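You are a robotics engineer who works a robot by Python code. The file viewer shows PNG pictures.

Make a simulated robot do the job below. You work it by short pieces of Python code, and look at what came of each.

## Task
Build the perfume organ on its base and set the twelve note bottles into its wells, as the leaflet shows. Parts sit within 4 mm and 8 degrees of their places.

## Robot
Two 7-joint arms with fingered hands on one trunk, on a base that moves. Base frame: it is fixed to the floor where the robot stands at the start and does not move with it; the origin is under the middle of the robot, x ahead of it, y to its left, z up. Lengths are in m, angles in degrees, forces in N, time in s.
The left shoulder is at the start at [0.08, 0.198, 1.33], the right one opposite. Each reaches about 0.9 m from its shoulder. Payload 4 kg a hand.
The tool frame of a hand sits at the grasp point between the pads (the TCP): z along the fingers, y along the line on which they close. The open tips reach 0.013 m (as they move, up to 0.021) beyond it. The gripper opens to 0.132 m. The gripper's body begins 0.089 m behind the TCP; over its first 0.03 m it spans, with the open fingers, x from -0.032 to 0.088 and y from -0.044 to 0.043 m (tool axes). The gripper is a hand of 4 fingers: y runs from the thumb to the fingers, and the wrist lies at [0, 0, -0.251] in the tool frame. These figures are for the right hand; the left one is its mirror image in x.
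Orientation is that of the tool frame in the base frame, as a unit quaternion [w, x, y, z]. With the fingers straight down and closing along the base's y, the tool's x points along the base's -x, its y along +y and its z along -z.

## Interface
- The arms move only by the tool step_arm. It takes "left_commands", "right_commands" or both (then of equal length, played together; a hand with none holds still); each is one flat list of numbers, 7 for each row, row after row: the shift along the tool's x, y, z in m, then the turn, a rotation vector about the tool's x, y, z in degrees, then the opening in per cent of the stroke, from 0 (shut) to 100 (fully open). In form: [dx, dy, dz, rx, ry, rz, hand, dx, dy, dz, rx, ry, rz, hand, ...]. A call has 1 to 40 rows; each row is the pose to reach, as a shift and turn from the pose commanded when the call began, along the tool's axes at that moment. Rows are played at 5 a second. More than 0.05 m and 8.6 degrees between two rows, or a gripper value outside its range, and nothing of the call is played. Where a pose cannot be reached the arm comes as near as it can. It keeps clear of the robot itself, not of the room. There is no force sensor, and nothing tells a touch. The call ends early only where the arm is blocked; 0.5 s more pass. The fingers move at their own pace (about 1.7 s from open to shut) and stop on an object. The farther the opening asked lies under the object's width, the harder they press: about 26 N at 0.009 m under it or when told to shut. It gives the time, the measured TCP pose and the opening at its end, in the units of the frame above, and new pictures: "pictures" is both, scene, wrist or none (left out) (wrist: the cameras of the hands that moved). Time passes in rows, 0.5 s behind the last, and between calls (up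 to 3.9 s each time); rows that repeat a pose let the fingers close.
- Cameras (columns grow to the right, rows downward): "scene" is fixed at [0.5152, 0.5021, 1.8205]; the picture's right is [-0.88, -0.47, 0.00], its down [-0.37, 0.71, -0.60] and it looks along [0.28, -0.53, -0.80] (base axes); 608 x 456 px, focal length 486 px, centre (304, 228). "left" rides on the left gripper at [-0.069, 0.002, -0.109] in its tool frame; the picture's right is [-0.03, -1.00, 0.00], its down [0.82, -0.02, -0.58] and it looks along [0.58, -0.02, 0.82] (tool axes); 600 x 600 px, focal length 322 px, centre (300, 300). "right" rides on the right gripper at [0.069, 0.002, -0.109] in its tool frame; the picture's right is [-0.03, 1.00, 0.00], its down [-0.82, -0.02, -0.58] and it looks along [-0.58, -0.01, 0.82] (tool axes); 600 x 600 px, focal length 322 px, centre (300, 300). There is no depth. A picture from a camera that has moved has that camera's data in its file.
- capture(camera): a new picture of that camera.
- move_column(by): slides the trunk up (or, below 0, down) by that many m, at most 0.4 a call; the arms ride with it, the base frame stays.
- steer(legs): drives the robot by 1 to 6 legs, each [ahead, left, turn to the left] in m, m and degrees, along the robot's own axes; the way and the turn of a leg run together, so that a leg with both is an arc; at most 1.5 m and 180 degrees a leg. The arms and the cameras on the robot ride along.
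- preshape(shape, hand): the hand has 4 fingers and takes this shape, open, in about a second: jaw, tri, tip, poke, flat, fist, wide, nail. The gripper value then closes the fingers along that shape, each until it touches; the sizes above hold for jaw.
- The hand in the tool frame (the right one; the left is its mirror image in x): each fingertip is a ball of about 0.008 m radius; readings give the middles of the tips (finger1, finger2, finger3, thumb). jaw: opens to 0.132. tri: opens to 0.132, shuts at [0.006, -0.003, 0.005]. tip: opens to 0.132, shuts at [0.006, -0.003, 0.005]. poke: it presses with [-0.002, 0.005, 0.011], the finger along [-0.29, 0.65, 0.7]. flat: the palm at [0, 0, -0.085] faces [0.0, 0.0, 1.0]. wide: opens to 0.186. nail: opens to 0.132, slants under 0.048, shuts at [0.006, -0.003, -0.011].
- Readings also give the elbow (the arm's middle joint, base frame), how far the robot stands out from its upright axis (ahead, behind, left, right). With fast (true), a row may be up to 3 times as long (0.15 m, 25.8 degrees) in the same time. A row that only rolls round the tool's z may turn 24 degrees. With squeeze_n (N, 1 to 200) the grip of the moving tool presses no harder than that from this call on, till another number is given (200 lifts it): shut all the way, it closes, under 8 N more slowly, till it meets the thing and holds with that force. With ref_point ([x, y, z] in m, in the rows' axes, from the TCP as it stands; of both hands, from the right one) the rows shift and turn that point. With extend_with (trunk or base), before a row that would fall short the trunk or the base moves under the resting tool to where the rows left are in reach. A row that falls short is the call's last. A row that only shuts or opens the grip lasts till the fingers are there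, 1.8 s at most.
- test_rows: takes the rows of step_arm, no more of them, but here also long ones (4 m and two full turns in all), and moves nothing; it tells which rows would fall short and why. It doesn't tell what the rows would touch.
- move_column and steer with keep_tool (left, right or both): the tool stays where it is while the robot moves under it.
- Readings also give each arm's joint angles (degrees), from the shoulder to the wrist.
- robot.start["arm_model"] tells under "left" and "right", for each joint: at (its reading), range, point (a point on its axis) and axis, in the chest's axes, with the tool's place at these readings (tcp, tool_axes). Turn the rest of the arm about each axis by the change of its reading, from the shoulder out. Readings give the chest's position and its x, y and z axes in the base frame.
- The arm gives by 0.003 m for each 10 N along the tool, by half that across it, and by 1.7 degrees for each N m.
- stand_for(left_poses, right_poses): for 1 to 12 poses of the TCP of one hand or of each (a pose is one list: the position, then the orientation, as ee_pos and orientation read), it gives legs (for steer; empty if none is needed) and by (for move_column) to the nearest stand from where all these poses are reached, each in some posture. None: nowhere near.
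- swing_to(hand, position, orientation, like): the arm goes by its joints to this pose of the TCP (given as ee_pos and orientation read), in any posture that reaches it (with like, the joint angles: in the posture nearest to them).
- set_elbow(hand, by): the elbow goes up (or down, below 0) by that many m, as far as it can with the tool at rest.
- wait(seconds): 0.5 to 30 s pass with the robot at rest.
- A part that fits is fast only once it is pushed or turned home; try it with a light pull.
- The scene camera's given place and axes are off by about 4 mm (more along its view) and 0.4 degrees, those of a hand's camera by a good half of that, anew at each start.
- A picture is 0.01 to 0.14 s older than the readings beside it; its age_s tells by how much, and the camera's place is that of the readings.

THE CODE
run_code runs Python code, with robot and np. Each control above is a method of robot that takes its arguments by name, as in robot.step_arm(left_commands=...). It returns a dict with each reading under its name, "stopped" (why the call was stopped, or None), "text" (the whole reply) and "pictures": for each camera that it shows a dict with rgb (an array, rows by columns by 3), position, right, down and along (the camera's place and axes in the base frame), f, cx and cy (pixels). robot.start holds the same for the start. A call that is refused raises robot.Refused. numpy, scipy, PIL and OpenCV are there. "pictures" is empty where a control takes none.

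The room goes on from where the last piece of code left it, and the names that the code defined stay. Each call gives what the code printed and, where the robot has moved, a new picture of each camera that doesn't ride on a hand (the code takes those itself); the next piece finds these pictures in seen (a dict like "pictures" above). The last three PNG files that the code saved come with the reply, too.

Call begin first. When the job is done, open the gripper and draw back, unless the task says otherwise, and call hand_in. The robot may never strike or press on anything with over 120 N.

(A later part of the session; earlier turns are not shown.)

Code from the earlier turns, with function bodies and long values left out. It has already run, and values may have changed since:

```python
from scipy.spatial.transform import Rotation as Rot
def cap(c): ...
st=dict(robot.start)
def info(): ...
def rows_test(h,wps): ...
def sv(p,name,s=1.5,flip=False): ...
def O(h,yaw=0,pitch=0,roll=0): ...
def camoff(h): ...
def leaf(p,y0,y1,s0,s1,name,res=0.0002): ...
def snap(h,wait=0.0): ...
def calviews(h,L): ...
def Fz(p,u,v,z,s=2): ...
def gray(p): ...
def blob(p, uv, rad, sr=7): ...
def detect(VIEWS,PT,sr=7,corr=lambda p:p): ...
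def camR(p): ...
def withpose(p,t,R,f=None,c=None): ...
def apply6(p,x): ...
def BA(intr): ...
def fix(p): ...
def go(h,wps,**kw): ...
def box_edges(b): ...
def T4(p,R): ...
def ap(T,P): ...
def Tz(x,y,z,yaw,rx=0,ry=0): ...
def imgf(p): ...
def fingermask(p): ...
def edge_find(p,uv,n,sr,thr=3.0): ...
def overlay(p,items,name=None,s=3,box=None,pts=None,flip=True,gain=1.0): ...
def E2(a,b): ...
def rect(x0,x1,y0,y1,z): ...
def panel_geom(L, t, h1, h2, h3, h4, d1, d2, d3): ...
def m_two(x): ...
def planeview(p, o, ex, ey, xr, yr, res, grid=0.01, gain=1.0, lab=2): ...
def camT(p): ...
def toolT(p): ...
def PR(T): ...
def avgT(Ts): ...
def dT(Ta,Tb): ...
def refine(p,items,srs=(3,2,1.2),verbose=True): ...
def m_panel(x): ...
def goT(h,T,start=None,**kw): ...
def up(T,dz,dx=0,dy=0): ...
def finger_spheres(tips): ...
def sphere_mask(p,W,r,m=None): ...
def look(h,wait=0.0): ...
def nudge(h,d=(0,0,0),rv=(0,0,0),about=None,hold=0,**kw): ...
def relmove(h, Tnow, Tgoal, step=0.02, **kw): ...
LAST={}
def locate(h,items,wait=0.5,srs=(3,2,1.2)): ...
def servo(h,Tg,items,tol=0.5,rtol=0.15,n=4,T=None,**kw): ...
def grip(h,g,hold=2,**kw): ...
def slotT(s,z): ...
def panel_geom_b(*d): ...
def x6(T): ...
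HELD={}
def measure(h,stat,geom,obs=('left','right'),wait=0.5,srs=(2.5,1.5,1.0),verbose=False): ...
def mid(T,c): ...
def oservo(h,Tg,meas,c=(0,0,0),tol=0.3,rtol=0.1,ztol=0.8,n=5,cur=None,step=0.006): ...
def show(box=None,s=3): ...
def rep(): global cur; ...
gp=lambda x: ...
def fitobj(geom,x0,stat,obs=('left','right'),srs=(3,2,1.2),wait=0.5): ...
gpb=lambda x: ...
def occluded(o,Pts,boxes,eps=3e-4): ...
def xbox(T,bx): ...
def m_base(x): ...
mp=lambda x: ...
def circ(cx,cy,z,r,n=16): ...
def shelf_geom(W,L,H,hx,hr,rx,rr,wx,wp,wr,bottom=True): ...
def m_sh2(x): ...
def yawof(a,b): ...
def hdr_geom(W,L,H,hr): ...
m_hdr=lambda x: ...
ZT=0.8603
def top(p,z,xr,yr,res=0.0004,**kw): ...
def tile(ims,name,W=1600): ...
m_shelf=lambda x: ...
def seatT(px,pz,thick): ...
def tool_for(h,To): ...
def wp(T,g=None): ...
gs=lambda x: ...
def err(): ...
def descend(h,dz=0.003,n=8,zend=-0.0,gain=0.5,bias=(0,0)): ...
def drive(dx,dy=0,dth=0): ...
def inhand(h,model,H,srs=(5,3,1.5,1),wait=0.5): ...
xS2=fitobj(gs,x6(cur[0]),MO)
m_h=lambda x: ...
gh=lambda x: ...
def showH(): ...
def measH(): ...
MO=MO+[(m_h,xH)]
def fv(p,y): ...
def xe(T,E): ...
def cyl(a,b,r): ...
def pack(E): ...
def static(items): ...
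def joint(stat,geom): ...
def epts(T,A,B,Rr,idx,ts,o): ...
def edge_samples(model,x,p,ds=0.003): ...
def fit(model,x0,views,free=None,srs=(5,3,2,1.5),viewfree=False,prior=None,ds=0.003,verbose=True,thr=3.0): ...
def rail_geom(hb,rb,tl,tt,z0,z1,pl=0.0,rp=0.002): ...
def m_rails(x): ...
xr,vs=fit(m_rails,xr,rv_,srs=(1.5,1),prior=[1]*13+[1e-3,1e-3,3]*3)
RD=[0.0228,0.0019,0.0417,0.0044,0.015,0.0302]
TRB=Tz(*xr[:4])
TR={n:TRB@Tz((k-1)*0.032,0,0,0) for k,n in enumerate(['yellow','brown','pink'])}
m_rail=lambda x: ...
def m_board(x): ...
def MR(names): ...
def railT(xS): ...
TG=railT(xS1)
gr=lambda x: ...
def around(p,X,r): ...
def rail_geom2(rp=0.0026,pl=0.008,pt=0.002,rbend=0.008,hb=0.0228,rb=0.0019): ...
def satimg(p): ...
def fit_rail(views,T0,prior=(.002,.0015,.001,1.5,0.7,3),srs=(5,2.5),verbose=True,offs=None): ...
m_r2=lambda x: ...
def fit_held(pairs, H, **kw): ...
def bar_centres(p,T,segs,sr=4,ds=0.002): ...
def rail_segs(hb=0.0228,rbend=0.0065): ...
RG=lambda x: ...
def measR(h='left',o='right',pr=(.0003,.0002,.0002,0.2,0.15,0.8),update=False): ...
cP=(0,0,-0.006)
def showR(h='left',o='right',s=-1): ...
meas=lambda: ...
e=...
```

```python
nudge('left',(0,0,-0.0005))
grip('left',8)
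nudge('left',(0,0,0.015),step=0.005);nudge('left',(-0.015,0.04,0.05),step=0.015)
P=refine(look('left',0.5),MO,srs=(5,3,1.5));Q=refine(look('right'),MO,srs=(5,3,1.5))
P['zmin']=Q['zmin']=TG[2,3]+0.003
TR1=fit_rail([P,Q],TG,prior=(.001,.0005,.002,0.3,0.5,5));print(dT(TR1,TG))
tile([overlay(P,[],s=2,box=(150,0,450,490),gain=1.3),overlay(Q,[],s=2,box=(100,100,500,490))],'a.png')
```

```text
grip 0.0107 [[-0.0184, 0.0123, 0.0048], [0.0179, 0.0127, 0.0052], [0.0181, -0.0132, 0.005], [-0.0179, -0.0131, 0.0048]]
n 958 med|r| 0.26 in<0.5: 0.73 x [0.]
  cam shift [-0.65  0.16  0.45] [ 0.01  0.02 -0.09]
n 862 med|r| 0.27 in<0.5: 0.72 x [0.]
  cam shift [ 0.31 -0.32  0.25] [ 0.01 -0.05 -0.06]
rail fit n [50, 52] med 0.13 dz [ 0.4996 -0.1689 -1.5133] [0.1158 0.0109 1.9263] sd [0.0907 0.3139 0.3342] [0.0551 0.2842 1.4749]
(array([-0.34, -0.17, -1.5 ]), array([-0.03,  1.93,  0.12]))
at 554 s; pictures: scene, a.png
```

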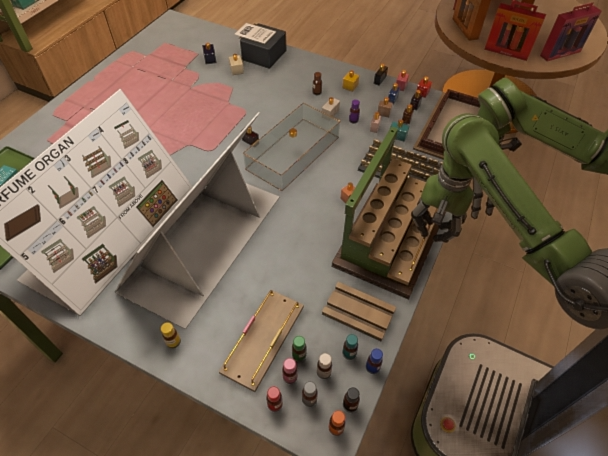

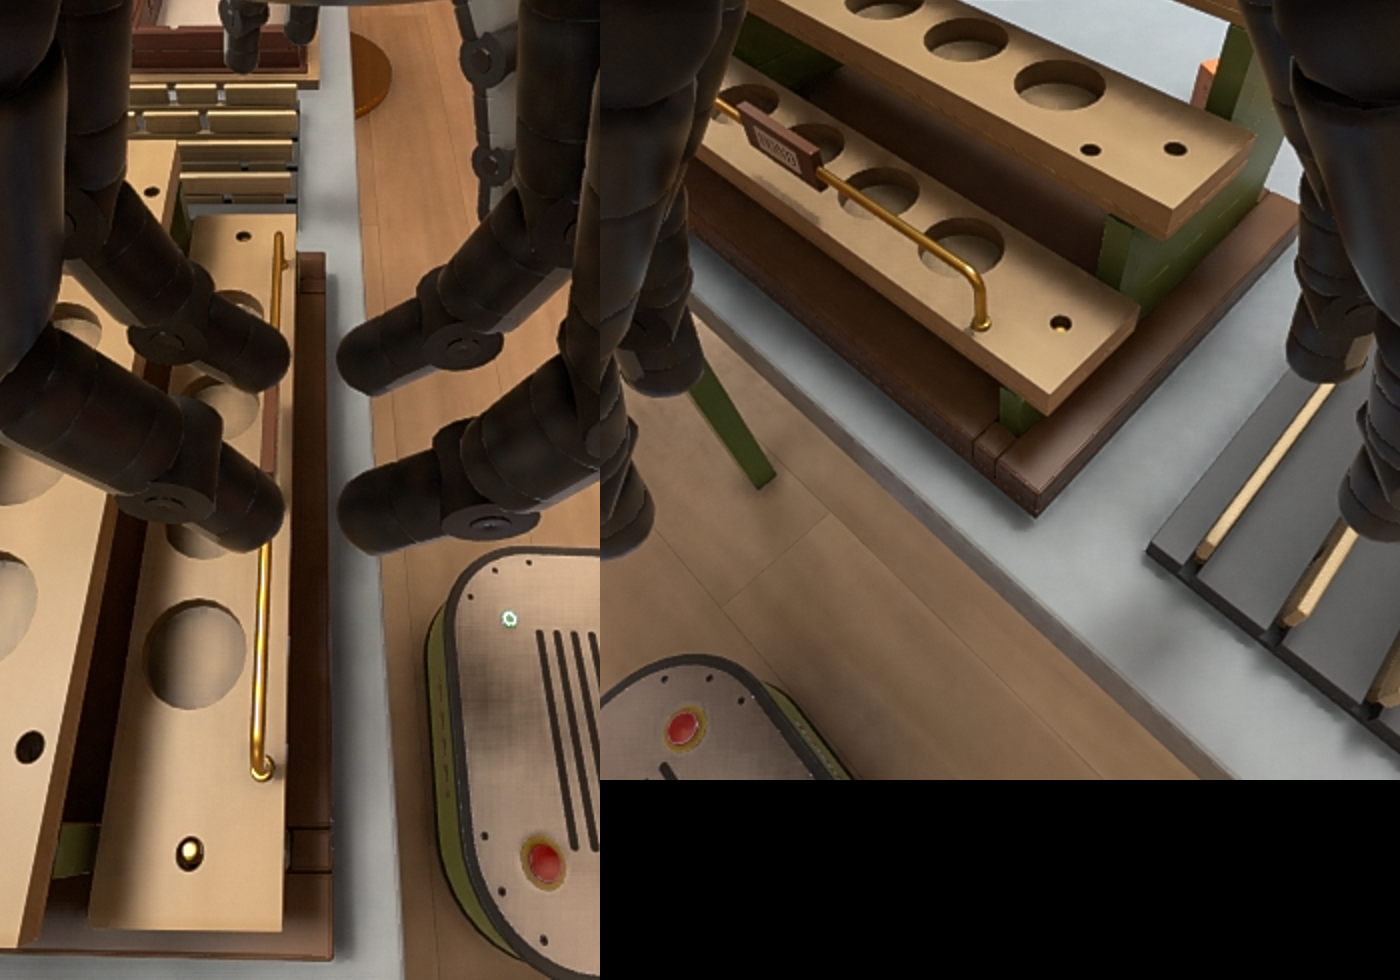

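```python
w=[([0.57,-0.05,1.03],None,None),([0.62,0.05,1.06],O('left',-80,0),100)]
print(rows_test('left',w));go('left',w)
w=[([0.52,-0.37,1.02],O('right',60,0),12),([0.56,-0.37,1.08],O('right',90,0),None)]
print(rows_test('right',w));go('right',w)
drive(0.0,0.25);drive(0.05,0);info()
def lean(h,yaw,t): return Rot.from_euler('y',-t,degrees=True)*O(h,yaw)
def bar_grasp(Tr,off,t,h='right',yaw=90):
    R=lean(h,yaw,t);return Tr@T4(np.array([0,off,RD[0]])-R.apply([0,0,0.0045]),R)
GRR=bar_grasp(TR['pink'],-0.053,15)
w=[([0.64,0.02,1.07],None,None),wp(up(GRR,0.10,dx=-0.02)),wp(up(GRR,0.04))]
print(rows_test('right',w+[wp(GRR)]))
```

```text
every row is in reach
left at [0.6225 0.0519 1.0583] err mm [ 2.5  1.9 -1.7] deg 0.60 w 0.0941
every row is in reach
right at [ 0.5588 -0.3715  1.0797] err mm [-1.2 -1.5 -0.3] deg 0.44 w 0.0158
base [0.169, 0.0282, -0.3]
base [0.2153, 0.0254, -0.2]
left [0.6703 0.296  1.058 ] z [ 0.0013  0.0015 -1.    ] y [-0.9854 -0.1705 -0.0015] w 0.1314 q [11.4, -27.7, 85.8, 54.7, 119.9, 148.0, -61.5] elb [0.3788, 0.2381, 1.2284]
right [ 0.6111 -0.1257  1.0795] z [-0.0028  0.0057 -1.    ] y [-1.     -0.      0.0028] w 0.0159 q [-8.4, -47.3, 95.3, 67.3, 114.5, 154.6, -57.4] elb [0.322, -0.1693, 1.23]
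base [0.2153, 0.0254, -0.2] chest [0.218, 0.0273, 1.4312] t 566.0 [0.54, 0.275, 0.367, 0.275]
every row is in reach
at 566 s; pictures: scene
```

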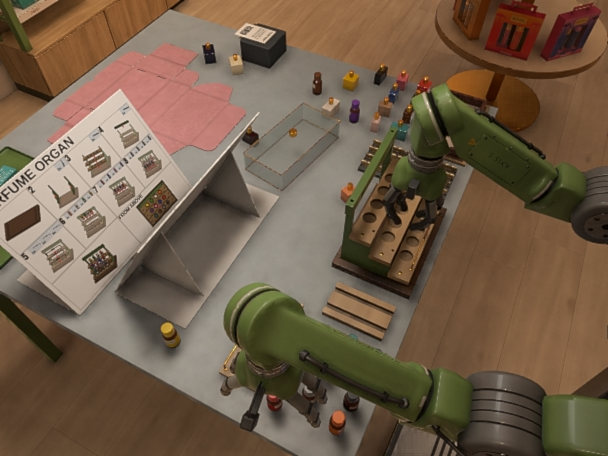

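```python
go('left',[([0.70,0.32,1.06],None,None)])
go('right',w,step=0.03)
M2=MR(['yellow','pink'])
T=servo('right',up(GRR,0.03),M2,n=1,tol=1,rtol=0.4)
T=servo('right',up(GRR,0.012),M2,n=3,tol=0.6,rtol=0.3,step=0.007,T=T)
overlay(LAST['right'],M2,'a.png',s=2);info()
```

```text
left at [0.7012 0.3215 1.0626] err mm [1.2 1.5 2.6] deg 0.11 w 0.1314
right at [0.8241 0.1032 0.9407] err mm [ 1.6 -0.2  2.1] deg 0.32 w 0.0159
servo 0 [-2.59  0.19 -0.88] [0.14 0.17 0.21]
servo 2 [-1.52  0.55 -0.69] [-0.55  0.27 -0.18]
left [0.7012 0.3216 1.0645] z [ 0.0028  0.0002 -1.    ] y [-0.9854 -0.1705 -0.0028] w 0.1314 q [13.9, -17.8, 82.8, 47.5, 120.5, 147.2, -63.4] elb [0.4101, 0.2493, 1.2301]
right [0.8226 0.1025 0.9102] z [ 0.2552 -0.0089 -0.9668] y [-0.9667 -0.0197 -0.255 ] w 0.0159 q [-31.1, 27.9, 22.8, 36.9, 145.6, 89.3, 4.8] elb [0.4952, -0.0543, 1.2005]
base [0.2153, 0.0254, -0.2] chest [0.22, 0.0289, 1.4304] t 576.2 [0.653, 0.275, 0.392, 0.289]
at 576 s; pictures: scene, a.png
```

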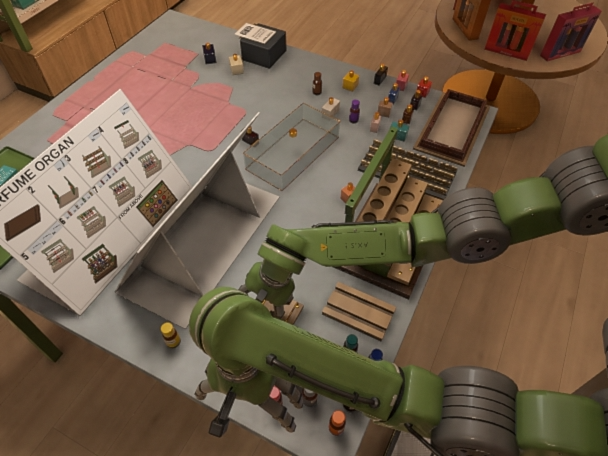

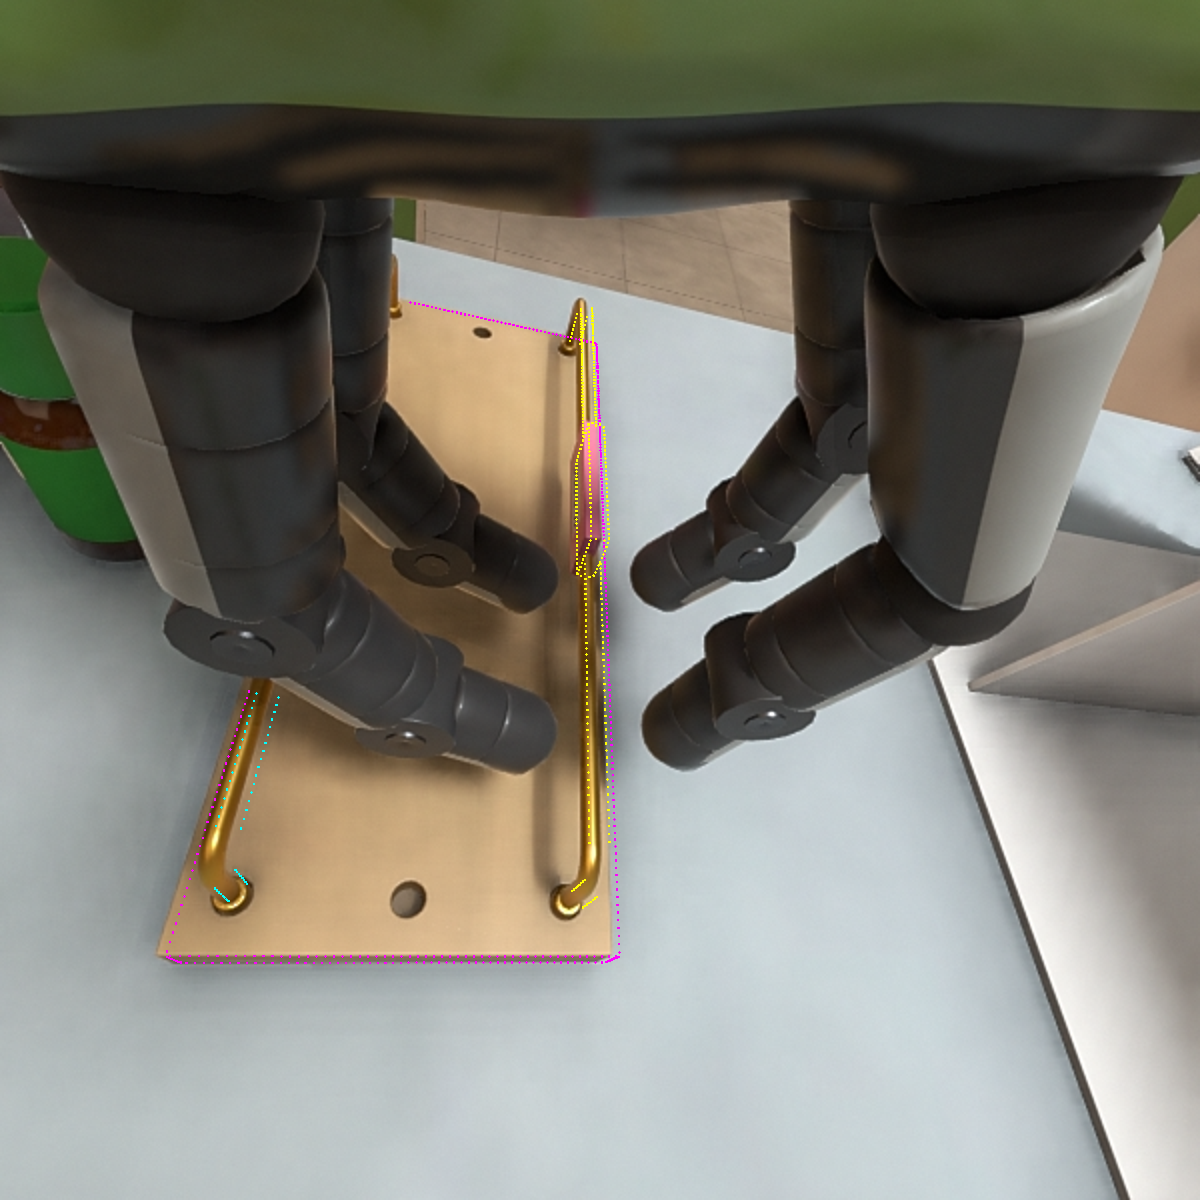

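```python
EMPTY=[0.0]
def m_board(x):
    b=([-xr[5]/2,-xr[6]/2,ZT-xr[2]],[xr[5]/2,xr[6]/2,0]);E=rect(-xr[5]/2,xr[5]/2,-xr[6]/2,xr[6]/2,0.0004)
    for ex in EMPTY:
        for s in(-1,1): E+=circ(ex,s*0.096,0.0004,0.0034,16)
    return TRB,E,[b]
def m_tag(x):
    tl,tt,z0,z1=RD[2:6];b=([-tt/2,-tl/2,z0],[tt/2,tl/2,z1]);return Tz(*x[:6]),box_edges(b),[b]
M2=[(m_board,[0])]+[(m_tag,x6(TR[n])) for n in ['yellow','pink']]
_loc=locate
def locate(h,items,wait=0.5,srs=(7,4,2,1.2)): return _loc(h,items,wait,srs)
T=locate('right',M2);print(dT(T,up(GRR,0.012)),dT(camT(LAST['right']),camT(look('right'))))
overlay(LAST['right'],M2+[(m_rail,x6(TR['pink']))],'a.png',s=3,box=(250,90,540,470))
```

```text
(array([-0.02,  0.62, -0.61]), array([-0.52,  0.22, -0.2 ])) (array([ 1.85,  0.18, -0.27]), array([-0.01, -0.07, -0.04]))
at 577 s; pictures: scene, a.png
```

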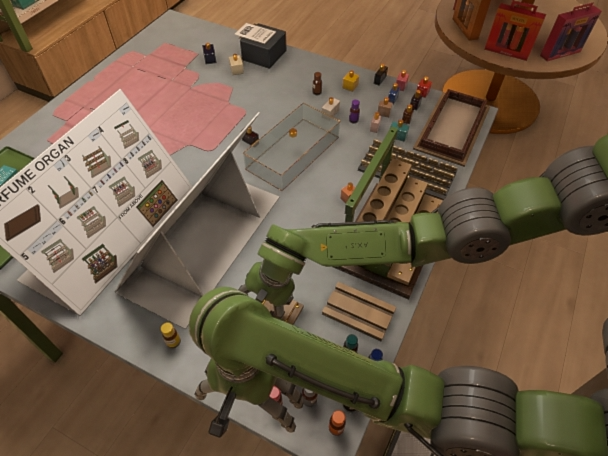

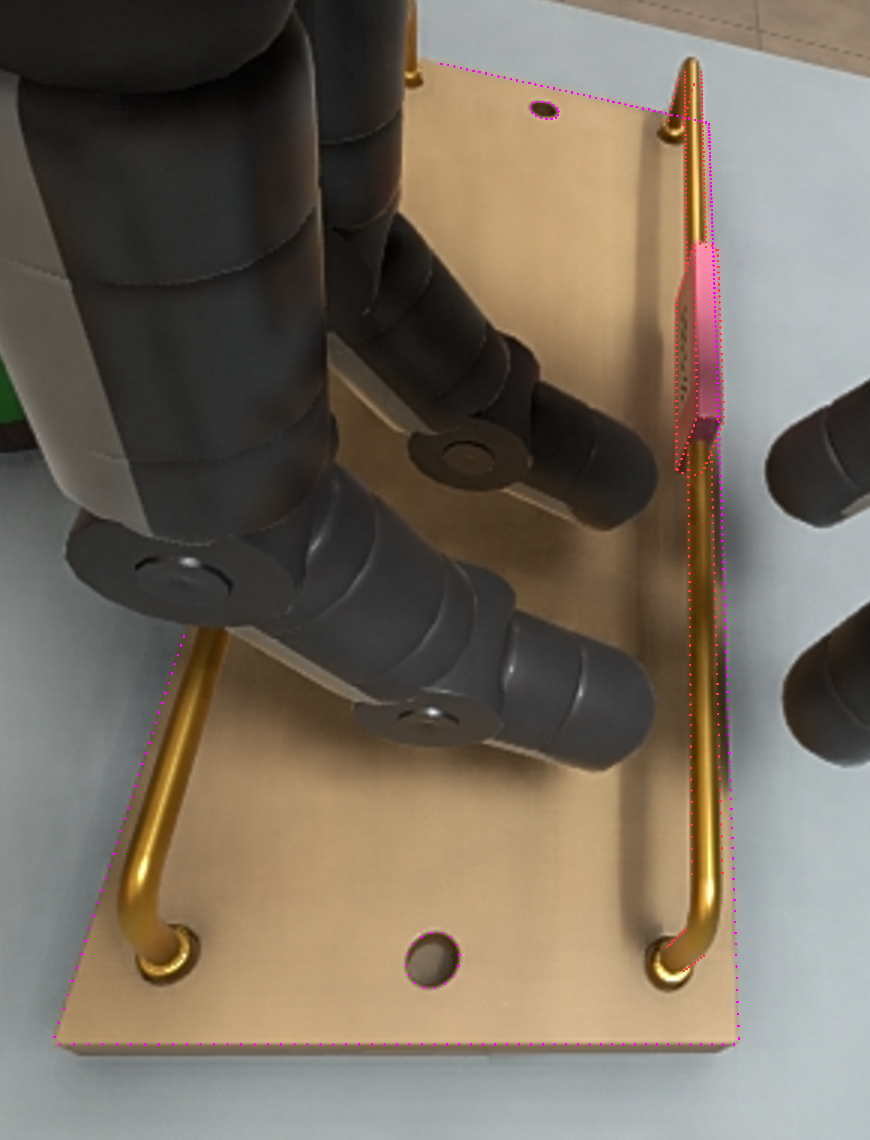

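```python
relmove('right',T,GRR,step=0.004,g=9);T=locate('right',M2);print(dT(T,GRR))
T=servo('right',GRR,M2,n=2,tol=0.6,rtol=0.4,T=T,step=0.002)
bx=(230,130,370,420)
ims=[overlay(LAST['right'],[],s=3,box=bx,gain=1.2)]
grip('right',0,squeeze_n=12)
HELD['right']=np.linalg.inv(T)@TR['pink']
ims.append(overlay(look('right',0.5),[],s=3,box=bx,gain=1.2))
nudge('right',(0,0,0.004),step=0.002)
P=look('right',2.0);print(st['right_grip_width'])
ims.append(overlay(P,[(m_r2,x6(toolT(P)@HELD['right']))],s=3,box=bx,gain=1.2))
tile(ims,'a.png',1600)
```

```text
(array([0.12, 0.87, 0.54]), array([0.1 , 0.13, 0.34]))
servo 1 [-2.2   0.14 -0.94] [-0.01  0.22 -0.17]
grip 0.0001 [[0.0177, 0.0082, 0.0051], [-0.0174, 0.0069, 0.0037], [-0.0185, -0.007, 0.0053], [0.0189, -0.0074, 0.0052]]
0.0001
at 585 s; pictures: scene, a.png
```

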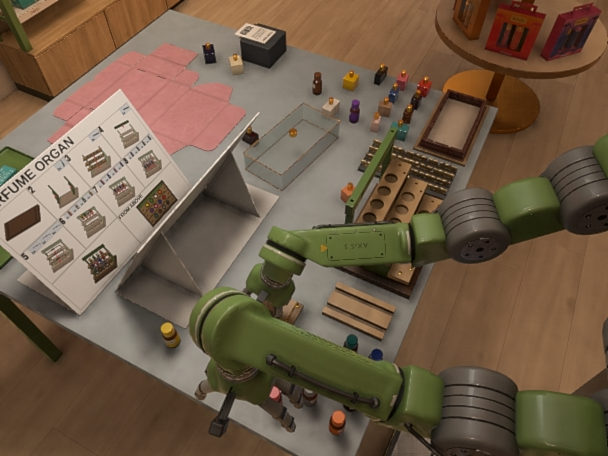

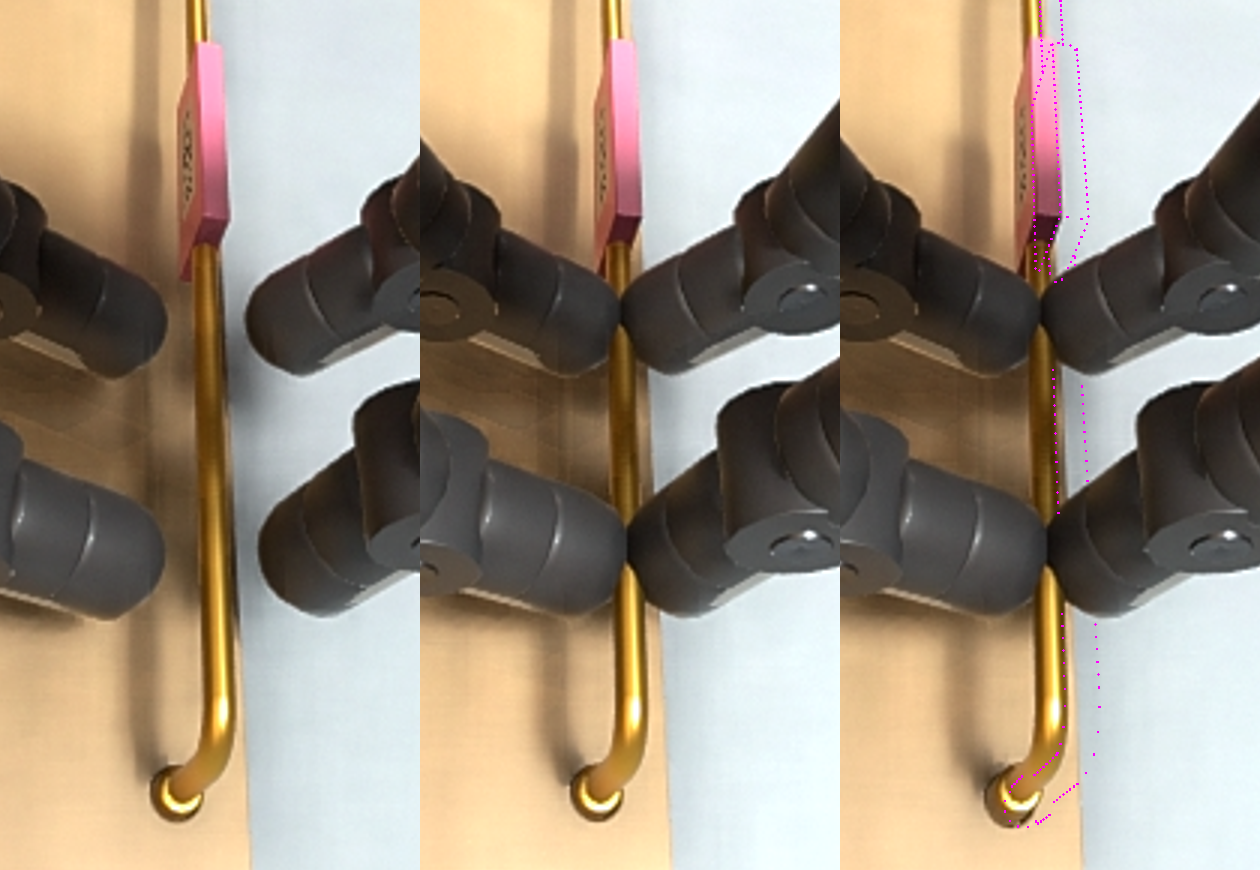

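```python
HELD['right']=np.linalg.inv(GRR)@TR['pink']
def rail_inhand(h,wait=0.5,prior=(.002,.001,.0007,1.5,0.5,3)):
    P=look(h,wait);Tt=toolT(P);Tn=fit_rail([P],Tt@HELD[h],prior=prior,srs=(5,2.5));HELD[h]=np.linalg.inv(Tt)@Tn
    return overlay(P,[(m_r2,x6(Tn))],s=3,box=(230,90,370,490),gain=1.2)
ims=[rail_inhand('right')]
nudge('right',(0,0,0.010),step=0.002);ims.append(rail_inhand('right'))
nudge('right',(0,0,0.015),step=0.005);ims.append(rail_inhand('right',4))
tile(ims,'a.png',1600)
```

```text
rail fit n [97] med 0.30 dz [-1.3263  0.1108 -0.508 ] [ 0.2201 -0.2298 -1.944 ] sd [0.155  0.2939 0.5767] [0.0792 0.3369 0.4706]
rail fit n [100] med 0.26 dz [-0.066   0.025   0.0599] [0.0951 0.225  0.3908] sd [0.1305 0.2274 0.5438] [0.0769 0.3149 0.4618]
rail fit n [100] med 0.42 dz [-0.0114  0.1139 -0.0912] [ 0.024   0.0408 -0.439 ] sd [0.1361 0.2455 0.5581] [0.0766 0.3204 0.4814]
at 592 s; pictures: scene, a.png
```

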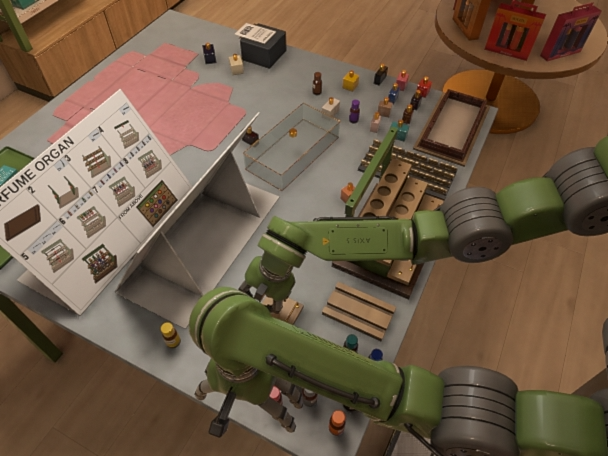

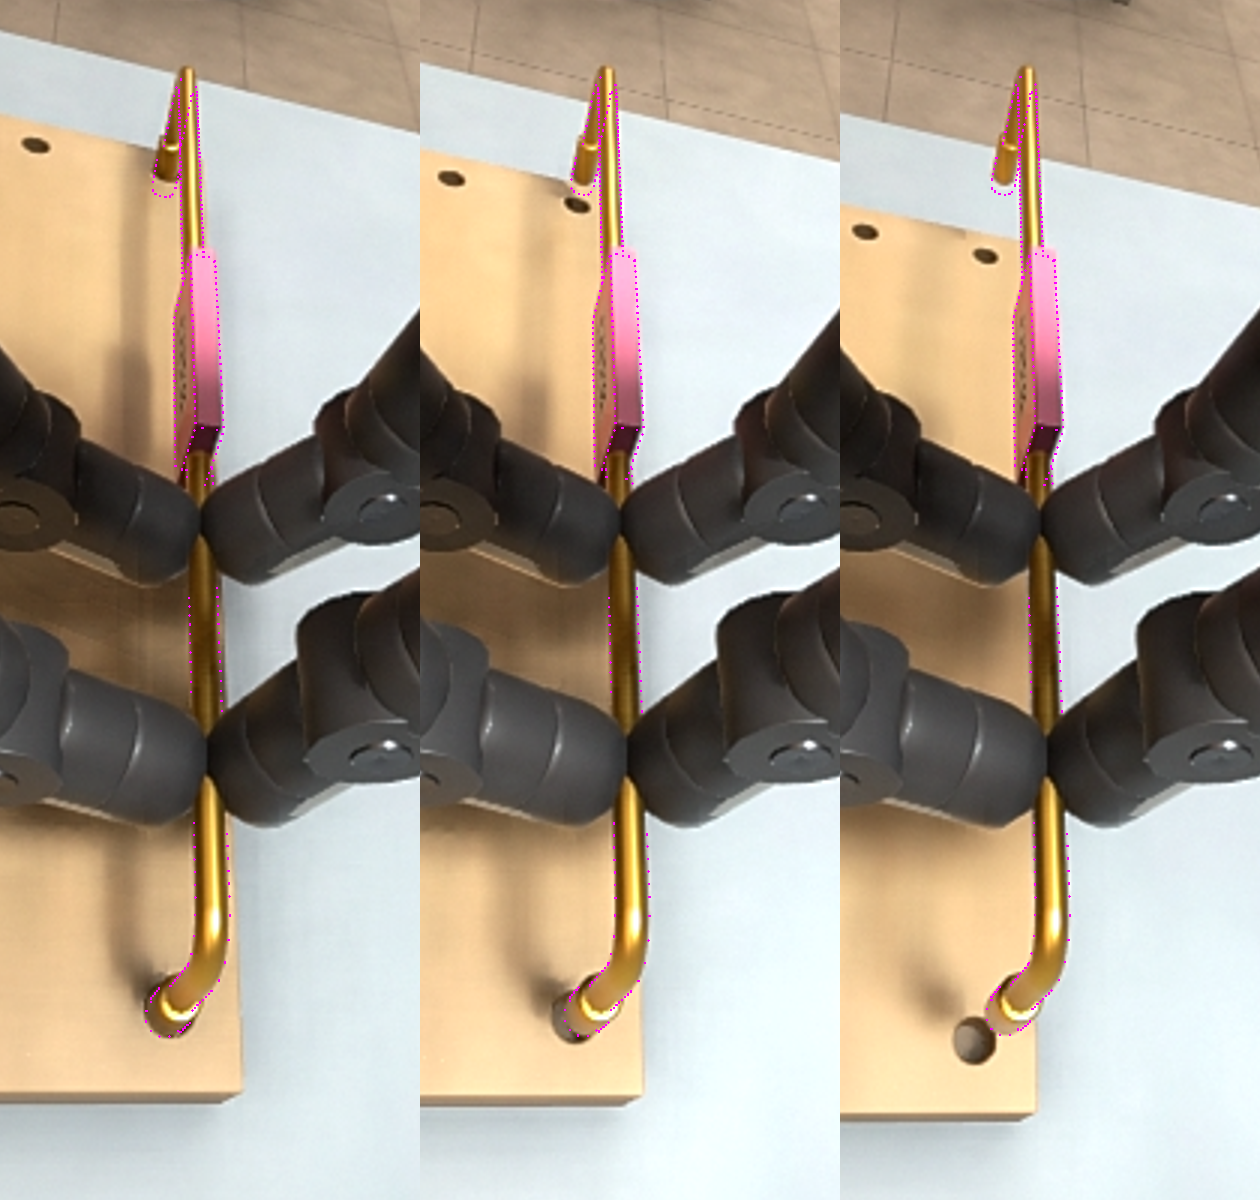

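```python
w=[([0.80,0.10,1.02],None,None),([0.68,0.06,1.06],None,None),([0.64,0.0,1.06],None,None)]
print(rows_test('right',w));go('right',w,step=0.02)
drive(-0.05,0);drive(0,-0.2)
TG=up(railT(xS2),-0.001);print(x6(TG))
Tt=tool_for('right',TG);p=Tt[:3,3];R=PR(Tt)[1]
w=[([0.60,p[1],1.05],R,None),([p[0]-0.004,p[1],p[2]+0.028],None,None)]
print(rows_test('right',w));go('right',w,step=0.02)
w=[([0.62,0.03,1.03],O('left',-60,0),None),([0.575,-0.06,1.005],O('left',-45,0),None)]
print(rows_test('left',w));go('left',w)
m_r1=(m_tag,x6(TR1))
MO=MO+[m_r1]
P=refine(look('right',0.5),MO,srs=(7,4,2,1.2));Q=refine(look('left'),MO,srs=(7,4,2,1.2))
HELD['right']=fit_held([(P,Q)],HELD['right'],prior=(.001,.001,.001,1,1,2),srs=(5,3,2))
Tn=toolT(P)@HELD['right'];print(dT(Tn,TG))
def showR2(P,Q,Tn,s=1):
    c=ap(Tn,[0,s*0.096,0.004]);it=[(m_r2,x6(Tn))]
    tile([overlay(Q,it,s=9,box=around(Q,c,36)),overlay(P,it,s=9,box=around(P,ap(Tn,[0,-s*0.096,0.004]),36),gain=1.2),overlay(P,it,s=14,box=around(P,c,23),gain=1.2),overlay(Q,it,s=2,box=(130,130,470,454))],'a.png',1400)
showR2(P,Q,Tn);info()
```

```text
every row is in reach
right at [ 0.6424 -0.0012  1.0596] err mm [ 2.4 -1.2 -0.4] deg 0.00 w 0.0
base [0.1653, 0.0275, 0.1]
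base [0.163, -0.1745, -0.2]
[ 0.6256 -0.2181  0.9518  1.394   0.      0.    ]
every row is in reach
right at [ 0.6225 -0.2717  1.0099] err mm [-0.4 -0.3  2.3] deg 0.25 w 0.0
every row is in reach
left at [ 0.5749 -0.0611  1.0074] err mm [-0.1 -1.1  2.4] deg 0.33 w 0.1314
n 891 med|r| 0.28 in<0.5: 0.72 x [0.]
  cam shift [0.53 0.18 0.38] [ 0.04 -0.01 -0.09]
n 1372 med|r| 0.19 in<0.5: 0.87 x [0.]
  cam shift [ 0.03 -0.31 -0.11] [-0.03  0.01 -0.04]
rail fit n [15, 44] med 0.30 dz [0.6874 0.5175 0.0681] [0.7341 0.6184 2.7334] sd [0.2055 0.3056 0.4218] [0.13   0.3305 1.0141]
(array([-5.44,  1.  , 30.6 ]), array([0.6 , 2.66, 0.82]))
left [ 0.5748 -0.061   1.0076] z [ 0.0052  0.0022 -1.    ] y [-0.7074 -0.7068 -0.0052] w 0.1314 q [-14.9, -29.4, 63.6, 79.8, 117.8, 150.3, -2.0] elb [0.2852, 0.016, 1.1677]
right [ 0.6218 -0.2725  1.0106] z [ 0.2248  0.0049 -0.9744] y [-0.9742 -0.0179 -0.2248] w 0.0 q [-17.0, -30.4, 64.1, 79.5, 132.4, 125.3, -29.5] elb [0.2813, -0.3605, 1.167]
base [0.163, -0.1745, -0.2] chest [0.1663, -0.1706, 1.4325] t 607.0 [0.499, 0.275, 0.285, 0.291]
at 607 s; pictures: scene, a.png
```

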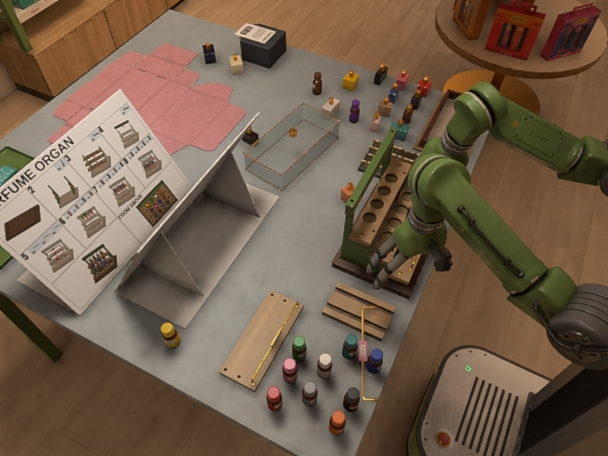

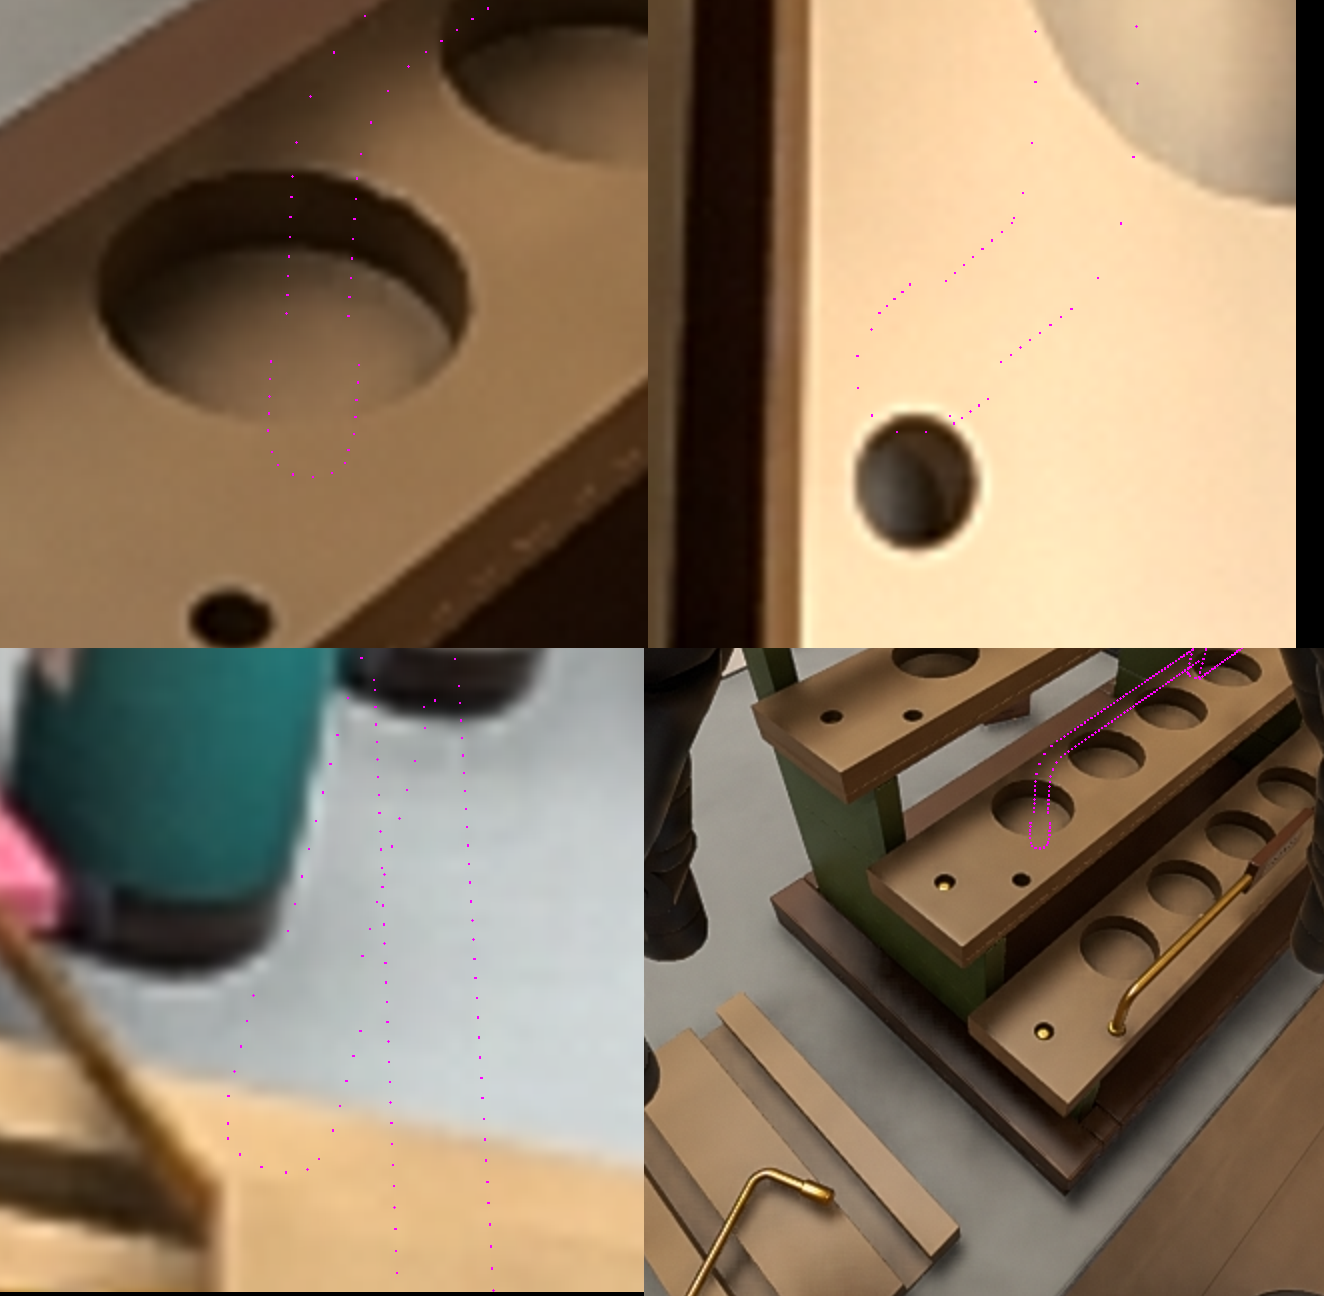

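```python
import inspect
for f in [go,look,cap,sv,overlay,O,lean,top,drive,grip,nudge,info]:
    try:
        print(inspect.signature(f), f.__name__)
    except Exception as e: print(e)
p=cap('scene'); sv(p,'s.png',2,True)
info()
```

```text
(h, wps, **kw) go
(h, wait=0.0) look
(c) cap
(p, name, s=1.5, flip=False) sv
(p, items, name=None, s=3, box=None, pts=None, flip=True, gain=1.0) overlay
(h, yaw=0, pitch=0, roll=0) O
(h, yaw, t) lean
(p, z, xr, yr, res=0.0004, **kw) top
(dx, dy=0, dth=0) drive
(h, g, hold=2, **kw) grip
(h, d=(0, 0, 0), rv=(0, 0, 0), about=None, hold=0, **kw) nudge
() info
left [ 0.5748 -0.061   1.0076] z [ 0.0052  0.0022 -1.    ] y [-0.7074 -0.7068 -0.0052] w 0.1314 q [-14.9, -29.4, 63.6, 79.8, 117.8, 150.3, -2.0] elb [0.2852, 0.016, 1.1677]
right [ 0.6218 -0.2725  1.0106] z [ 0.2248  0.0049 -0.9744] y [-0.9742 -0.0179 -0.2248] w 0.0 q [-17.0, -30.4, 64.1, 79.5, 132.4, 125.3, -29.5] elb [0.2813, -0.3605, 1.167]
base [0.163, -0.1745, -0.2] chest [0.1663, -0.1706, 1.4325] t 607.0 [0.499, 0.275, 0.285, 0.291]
at 607 s; pictures: s.png
```

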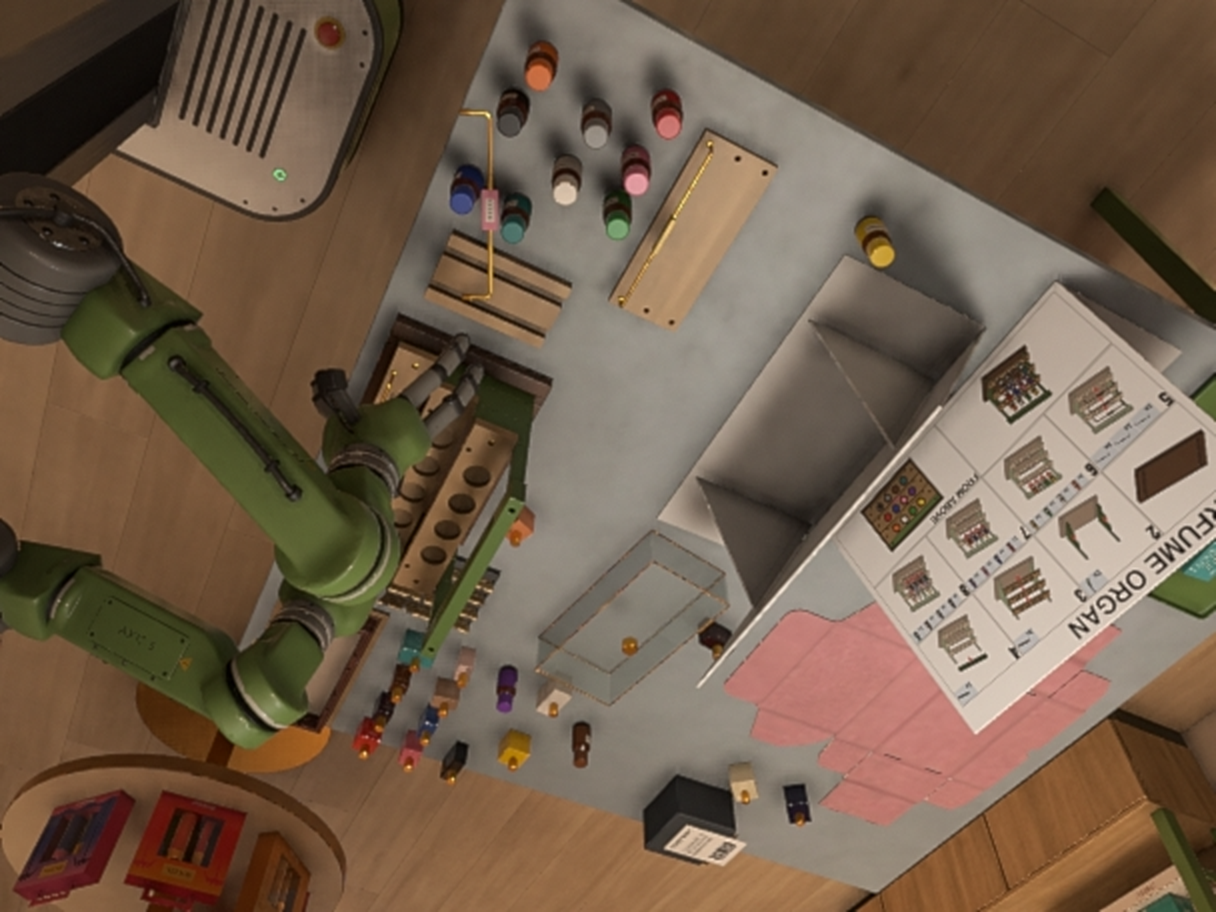

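```python
go('left',[((0.54,-0.03,1.06),O('left',-20),100),((0.50,0.08,1.04),O('left',0,0,0),100)])
p=look('left',0.5); sv(p,'a.png',2,True)
print(p['position'],p['along'])
info()
```

```text
!! short left err [ 0.0096 -0.028   0.0053] 5.164650729975082
time: 608.9
left_ee_pos: [0.5096, 0.052, 1.0453]
left_orientation: [0.002, 0.999, -0.045, -0.001]
left_grip_width: 0.1314
left_shape: jaw
left_fingertips: [[-0.0176, 0.0737, 0.0053], [0.018, 0.0739, 0.0048], [0.0174, -0.0743, 0.0051], [-0.0181, -0.0741, 0.0058]]
left_joint angles: [6.2, -54.0, 80.6, 88.4, 114.7, 154.3, 13.5]
left_elbow: [0.218, 0.0266, 1.2002]
left hand out of reach, approached as far as the arm can: row 7 (row 7: the arm would meet the robot's body; short by 0.03 m and 5.0 degrees)
right_ee_pos: [0.622, -0.2724, 1.0104]
right_orientation: [-0.081, 0.709, -0.696, 0.079]
right_
[0.4398 0.0609 1.1551] [ 0.5723 -0.0422 -0.819 ]
left [0.5094 0.0522 1.0452] z [-0.0021 -0.0019 -1.    ] y [-0.0919 -0.9958  0.0021] w 0.1314 q [6.1, -54.0, 80.7, 88.3, 114.6, 154.3, 13.5] elb [0.219, 0.023, 1.2]
right [ 0.6218 -0.2721  1.0106] z [ 0.2248  0.0021 -0.9744] y [-0.9742 -0.0183 -0.2248] w 0.0 q [-17.0, -30.3, 64.1, 79.4, 132.4, 125.2, -29.5] elb [0.2813, -0.3605, 1.167]
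base [0.163, -0.1745, -0.2] chest [0.1673, -0.1712, 1.4325] t 609.4 [0.499, 0.275, 0.31, 0.29]
at 609 s; pictures: scene, a.png
```

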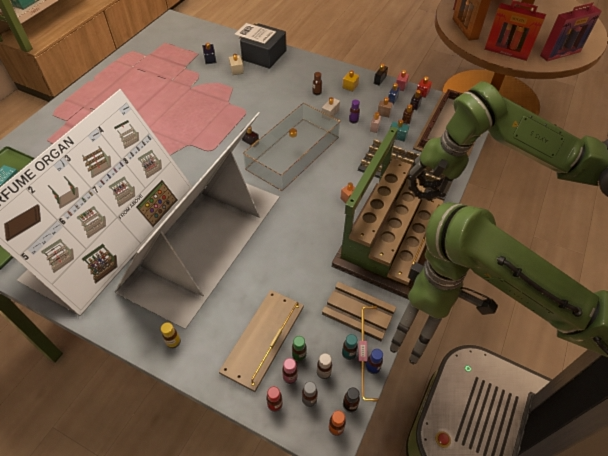

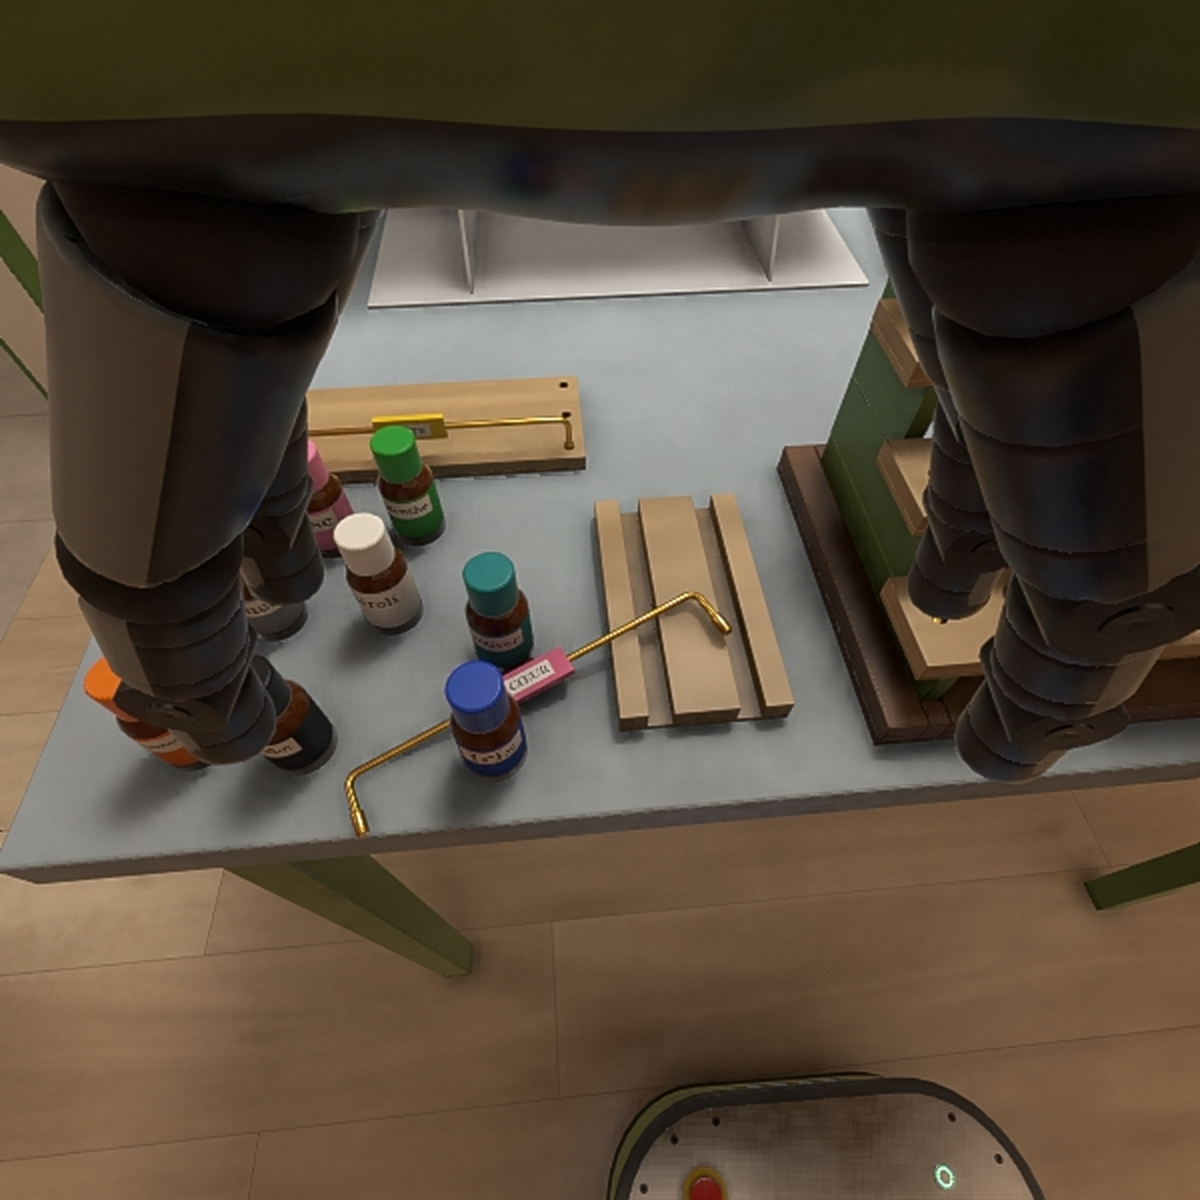

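```python
go('right',[((0.56,-0.27,1.04),O('right',45),0),((0.52,-0.25,1.04),O('right',0),30)])
info()
ims=[]
for shp in ['tri','tip','nail']:
    r=robot.preshape(shape=shp,hand='right')
    print(shp,'open',r['right_grip_width'],r['right_fingertips'])
    for g in [30,17]:
        r=robot.step_arm(right_commands=[0,0,0,0,0,0,g]*3)
        print(shp,g,r['right_grip_width'],r['right_fingertips'])
    r=robot.wait(seconds=0.5)
    p=robot.capture(camera='right')['pictures']['right']
    ims.append(p['rgb'][::-1,::-1])
from PIL import Image
Image.fromarray(np.hstack(ims)).resize((1650,550)).save('a.png')
print(type(st))
```

```text
right at [ 0.5192 -0.2508  1.0403] err mm [-0.8 -0.8  0.3] deg 0.34 w 0.0405
left [0.5092 0.0519 1.0458] z [-0.0021 -0.0019 -1.    ] y [-0.0919 -0.9958  0.0021] w 0.1314 q [6.1, -54.0, 80.8, 88.2, 114.5, 154.4, 13.5] elb [0.2204, 0.0234, 1.2029]
right [ 0.5192 -0.2508  1.0403] z [ 0.004  0.004 -1.   ] y [-0.002  1.     0.004] w 0.0405 q [-23.7, -46.0, 81.1, 78.9, 117.6, 150.9, 50.8] elb [0.2461, -0.3664, 1.2001]
base [0.163, -0.1745, -0.2] chest [0.1669, -0.1713, 1.4325] t 612.4 [0.414, 0.275, 0.31, 0.32]
tri open 0.1219 [[0.0182, 0.073, 0.005], [-0.0175, 0.0731, 0.0048], [-0.0187, -0.0728, 0.0053], [0.0185, -0.0729, 0.0055]]
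tri 30 0.0379 [[0.0174, 0.0266, 0.0048], [-0.0186, 0.0269, 0.005], [-0.0175, -0.0279, 0.0061], [0.0192, -0.0277, 0.0059]]
tri 17 0.0229 [[0.0174, 0.0187, 0.0051], [-0.018, 0.0186, 0.0049], [-0.0178, -0.0189, 0.0051], [0.0189, -0.0189, 0.0046]]
tip open 0.1238 [[0.018, 0.073, 0.006], [-0.0183, 0.0718, 0.0063], [-0.018, -0.0713, 0.0062], [0.0191, -0.0721, 0.0069]]
tip 30 0.0389 [[0.018, 0.0269, 0.0052], [-0.0186, 0.0283, 0.0048], [-0.0187, -0.0268, 0.0047], [0.0184, -0.0284, 0.0045]]
tip 17 0.0228 [[0.0182, 0.0183, 0.0051], [-0.0183, 0.0194, 0.0055], [-0.0179, -0.0184, 0.0047], [0.0201, -0.0194, 0.0041]]
nail open 0.1219 [[0.0183, 0.0721, 0.0055], [-0.0192, 0.073, 0.0047], [-0.0185, -0.0735, 0.0052], [0.0189, -0.0722, 0.006]]
nail 30 0.0389 [[0.018, 0.0278, -0.0114], [-0.0183, 0.0269, -0.0105], [-0.0183, -0.0274, -0.0104], [0.0187, -0.0278, -0.0104]]
nail 17 0.0214 [[0.0186, 0.019, -0.0107], [-0.0182, 0.0189, -0.011], [-0.0182, -0.0196, -0.0109], [0.0183, -0.0197, -0.0101]]
<class 'dict'>
at 628 s; pictures: scene, a.png
```

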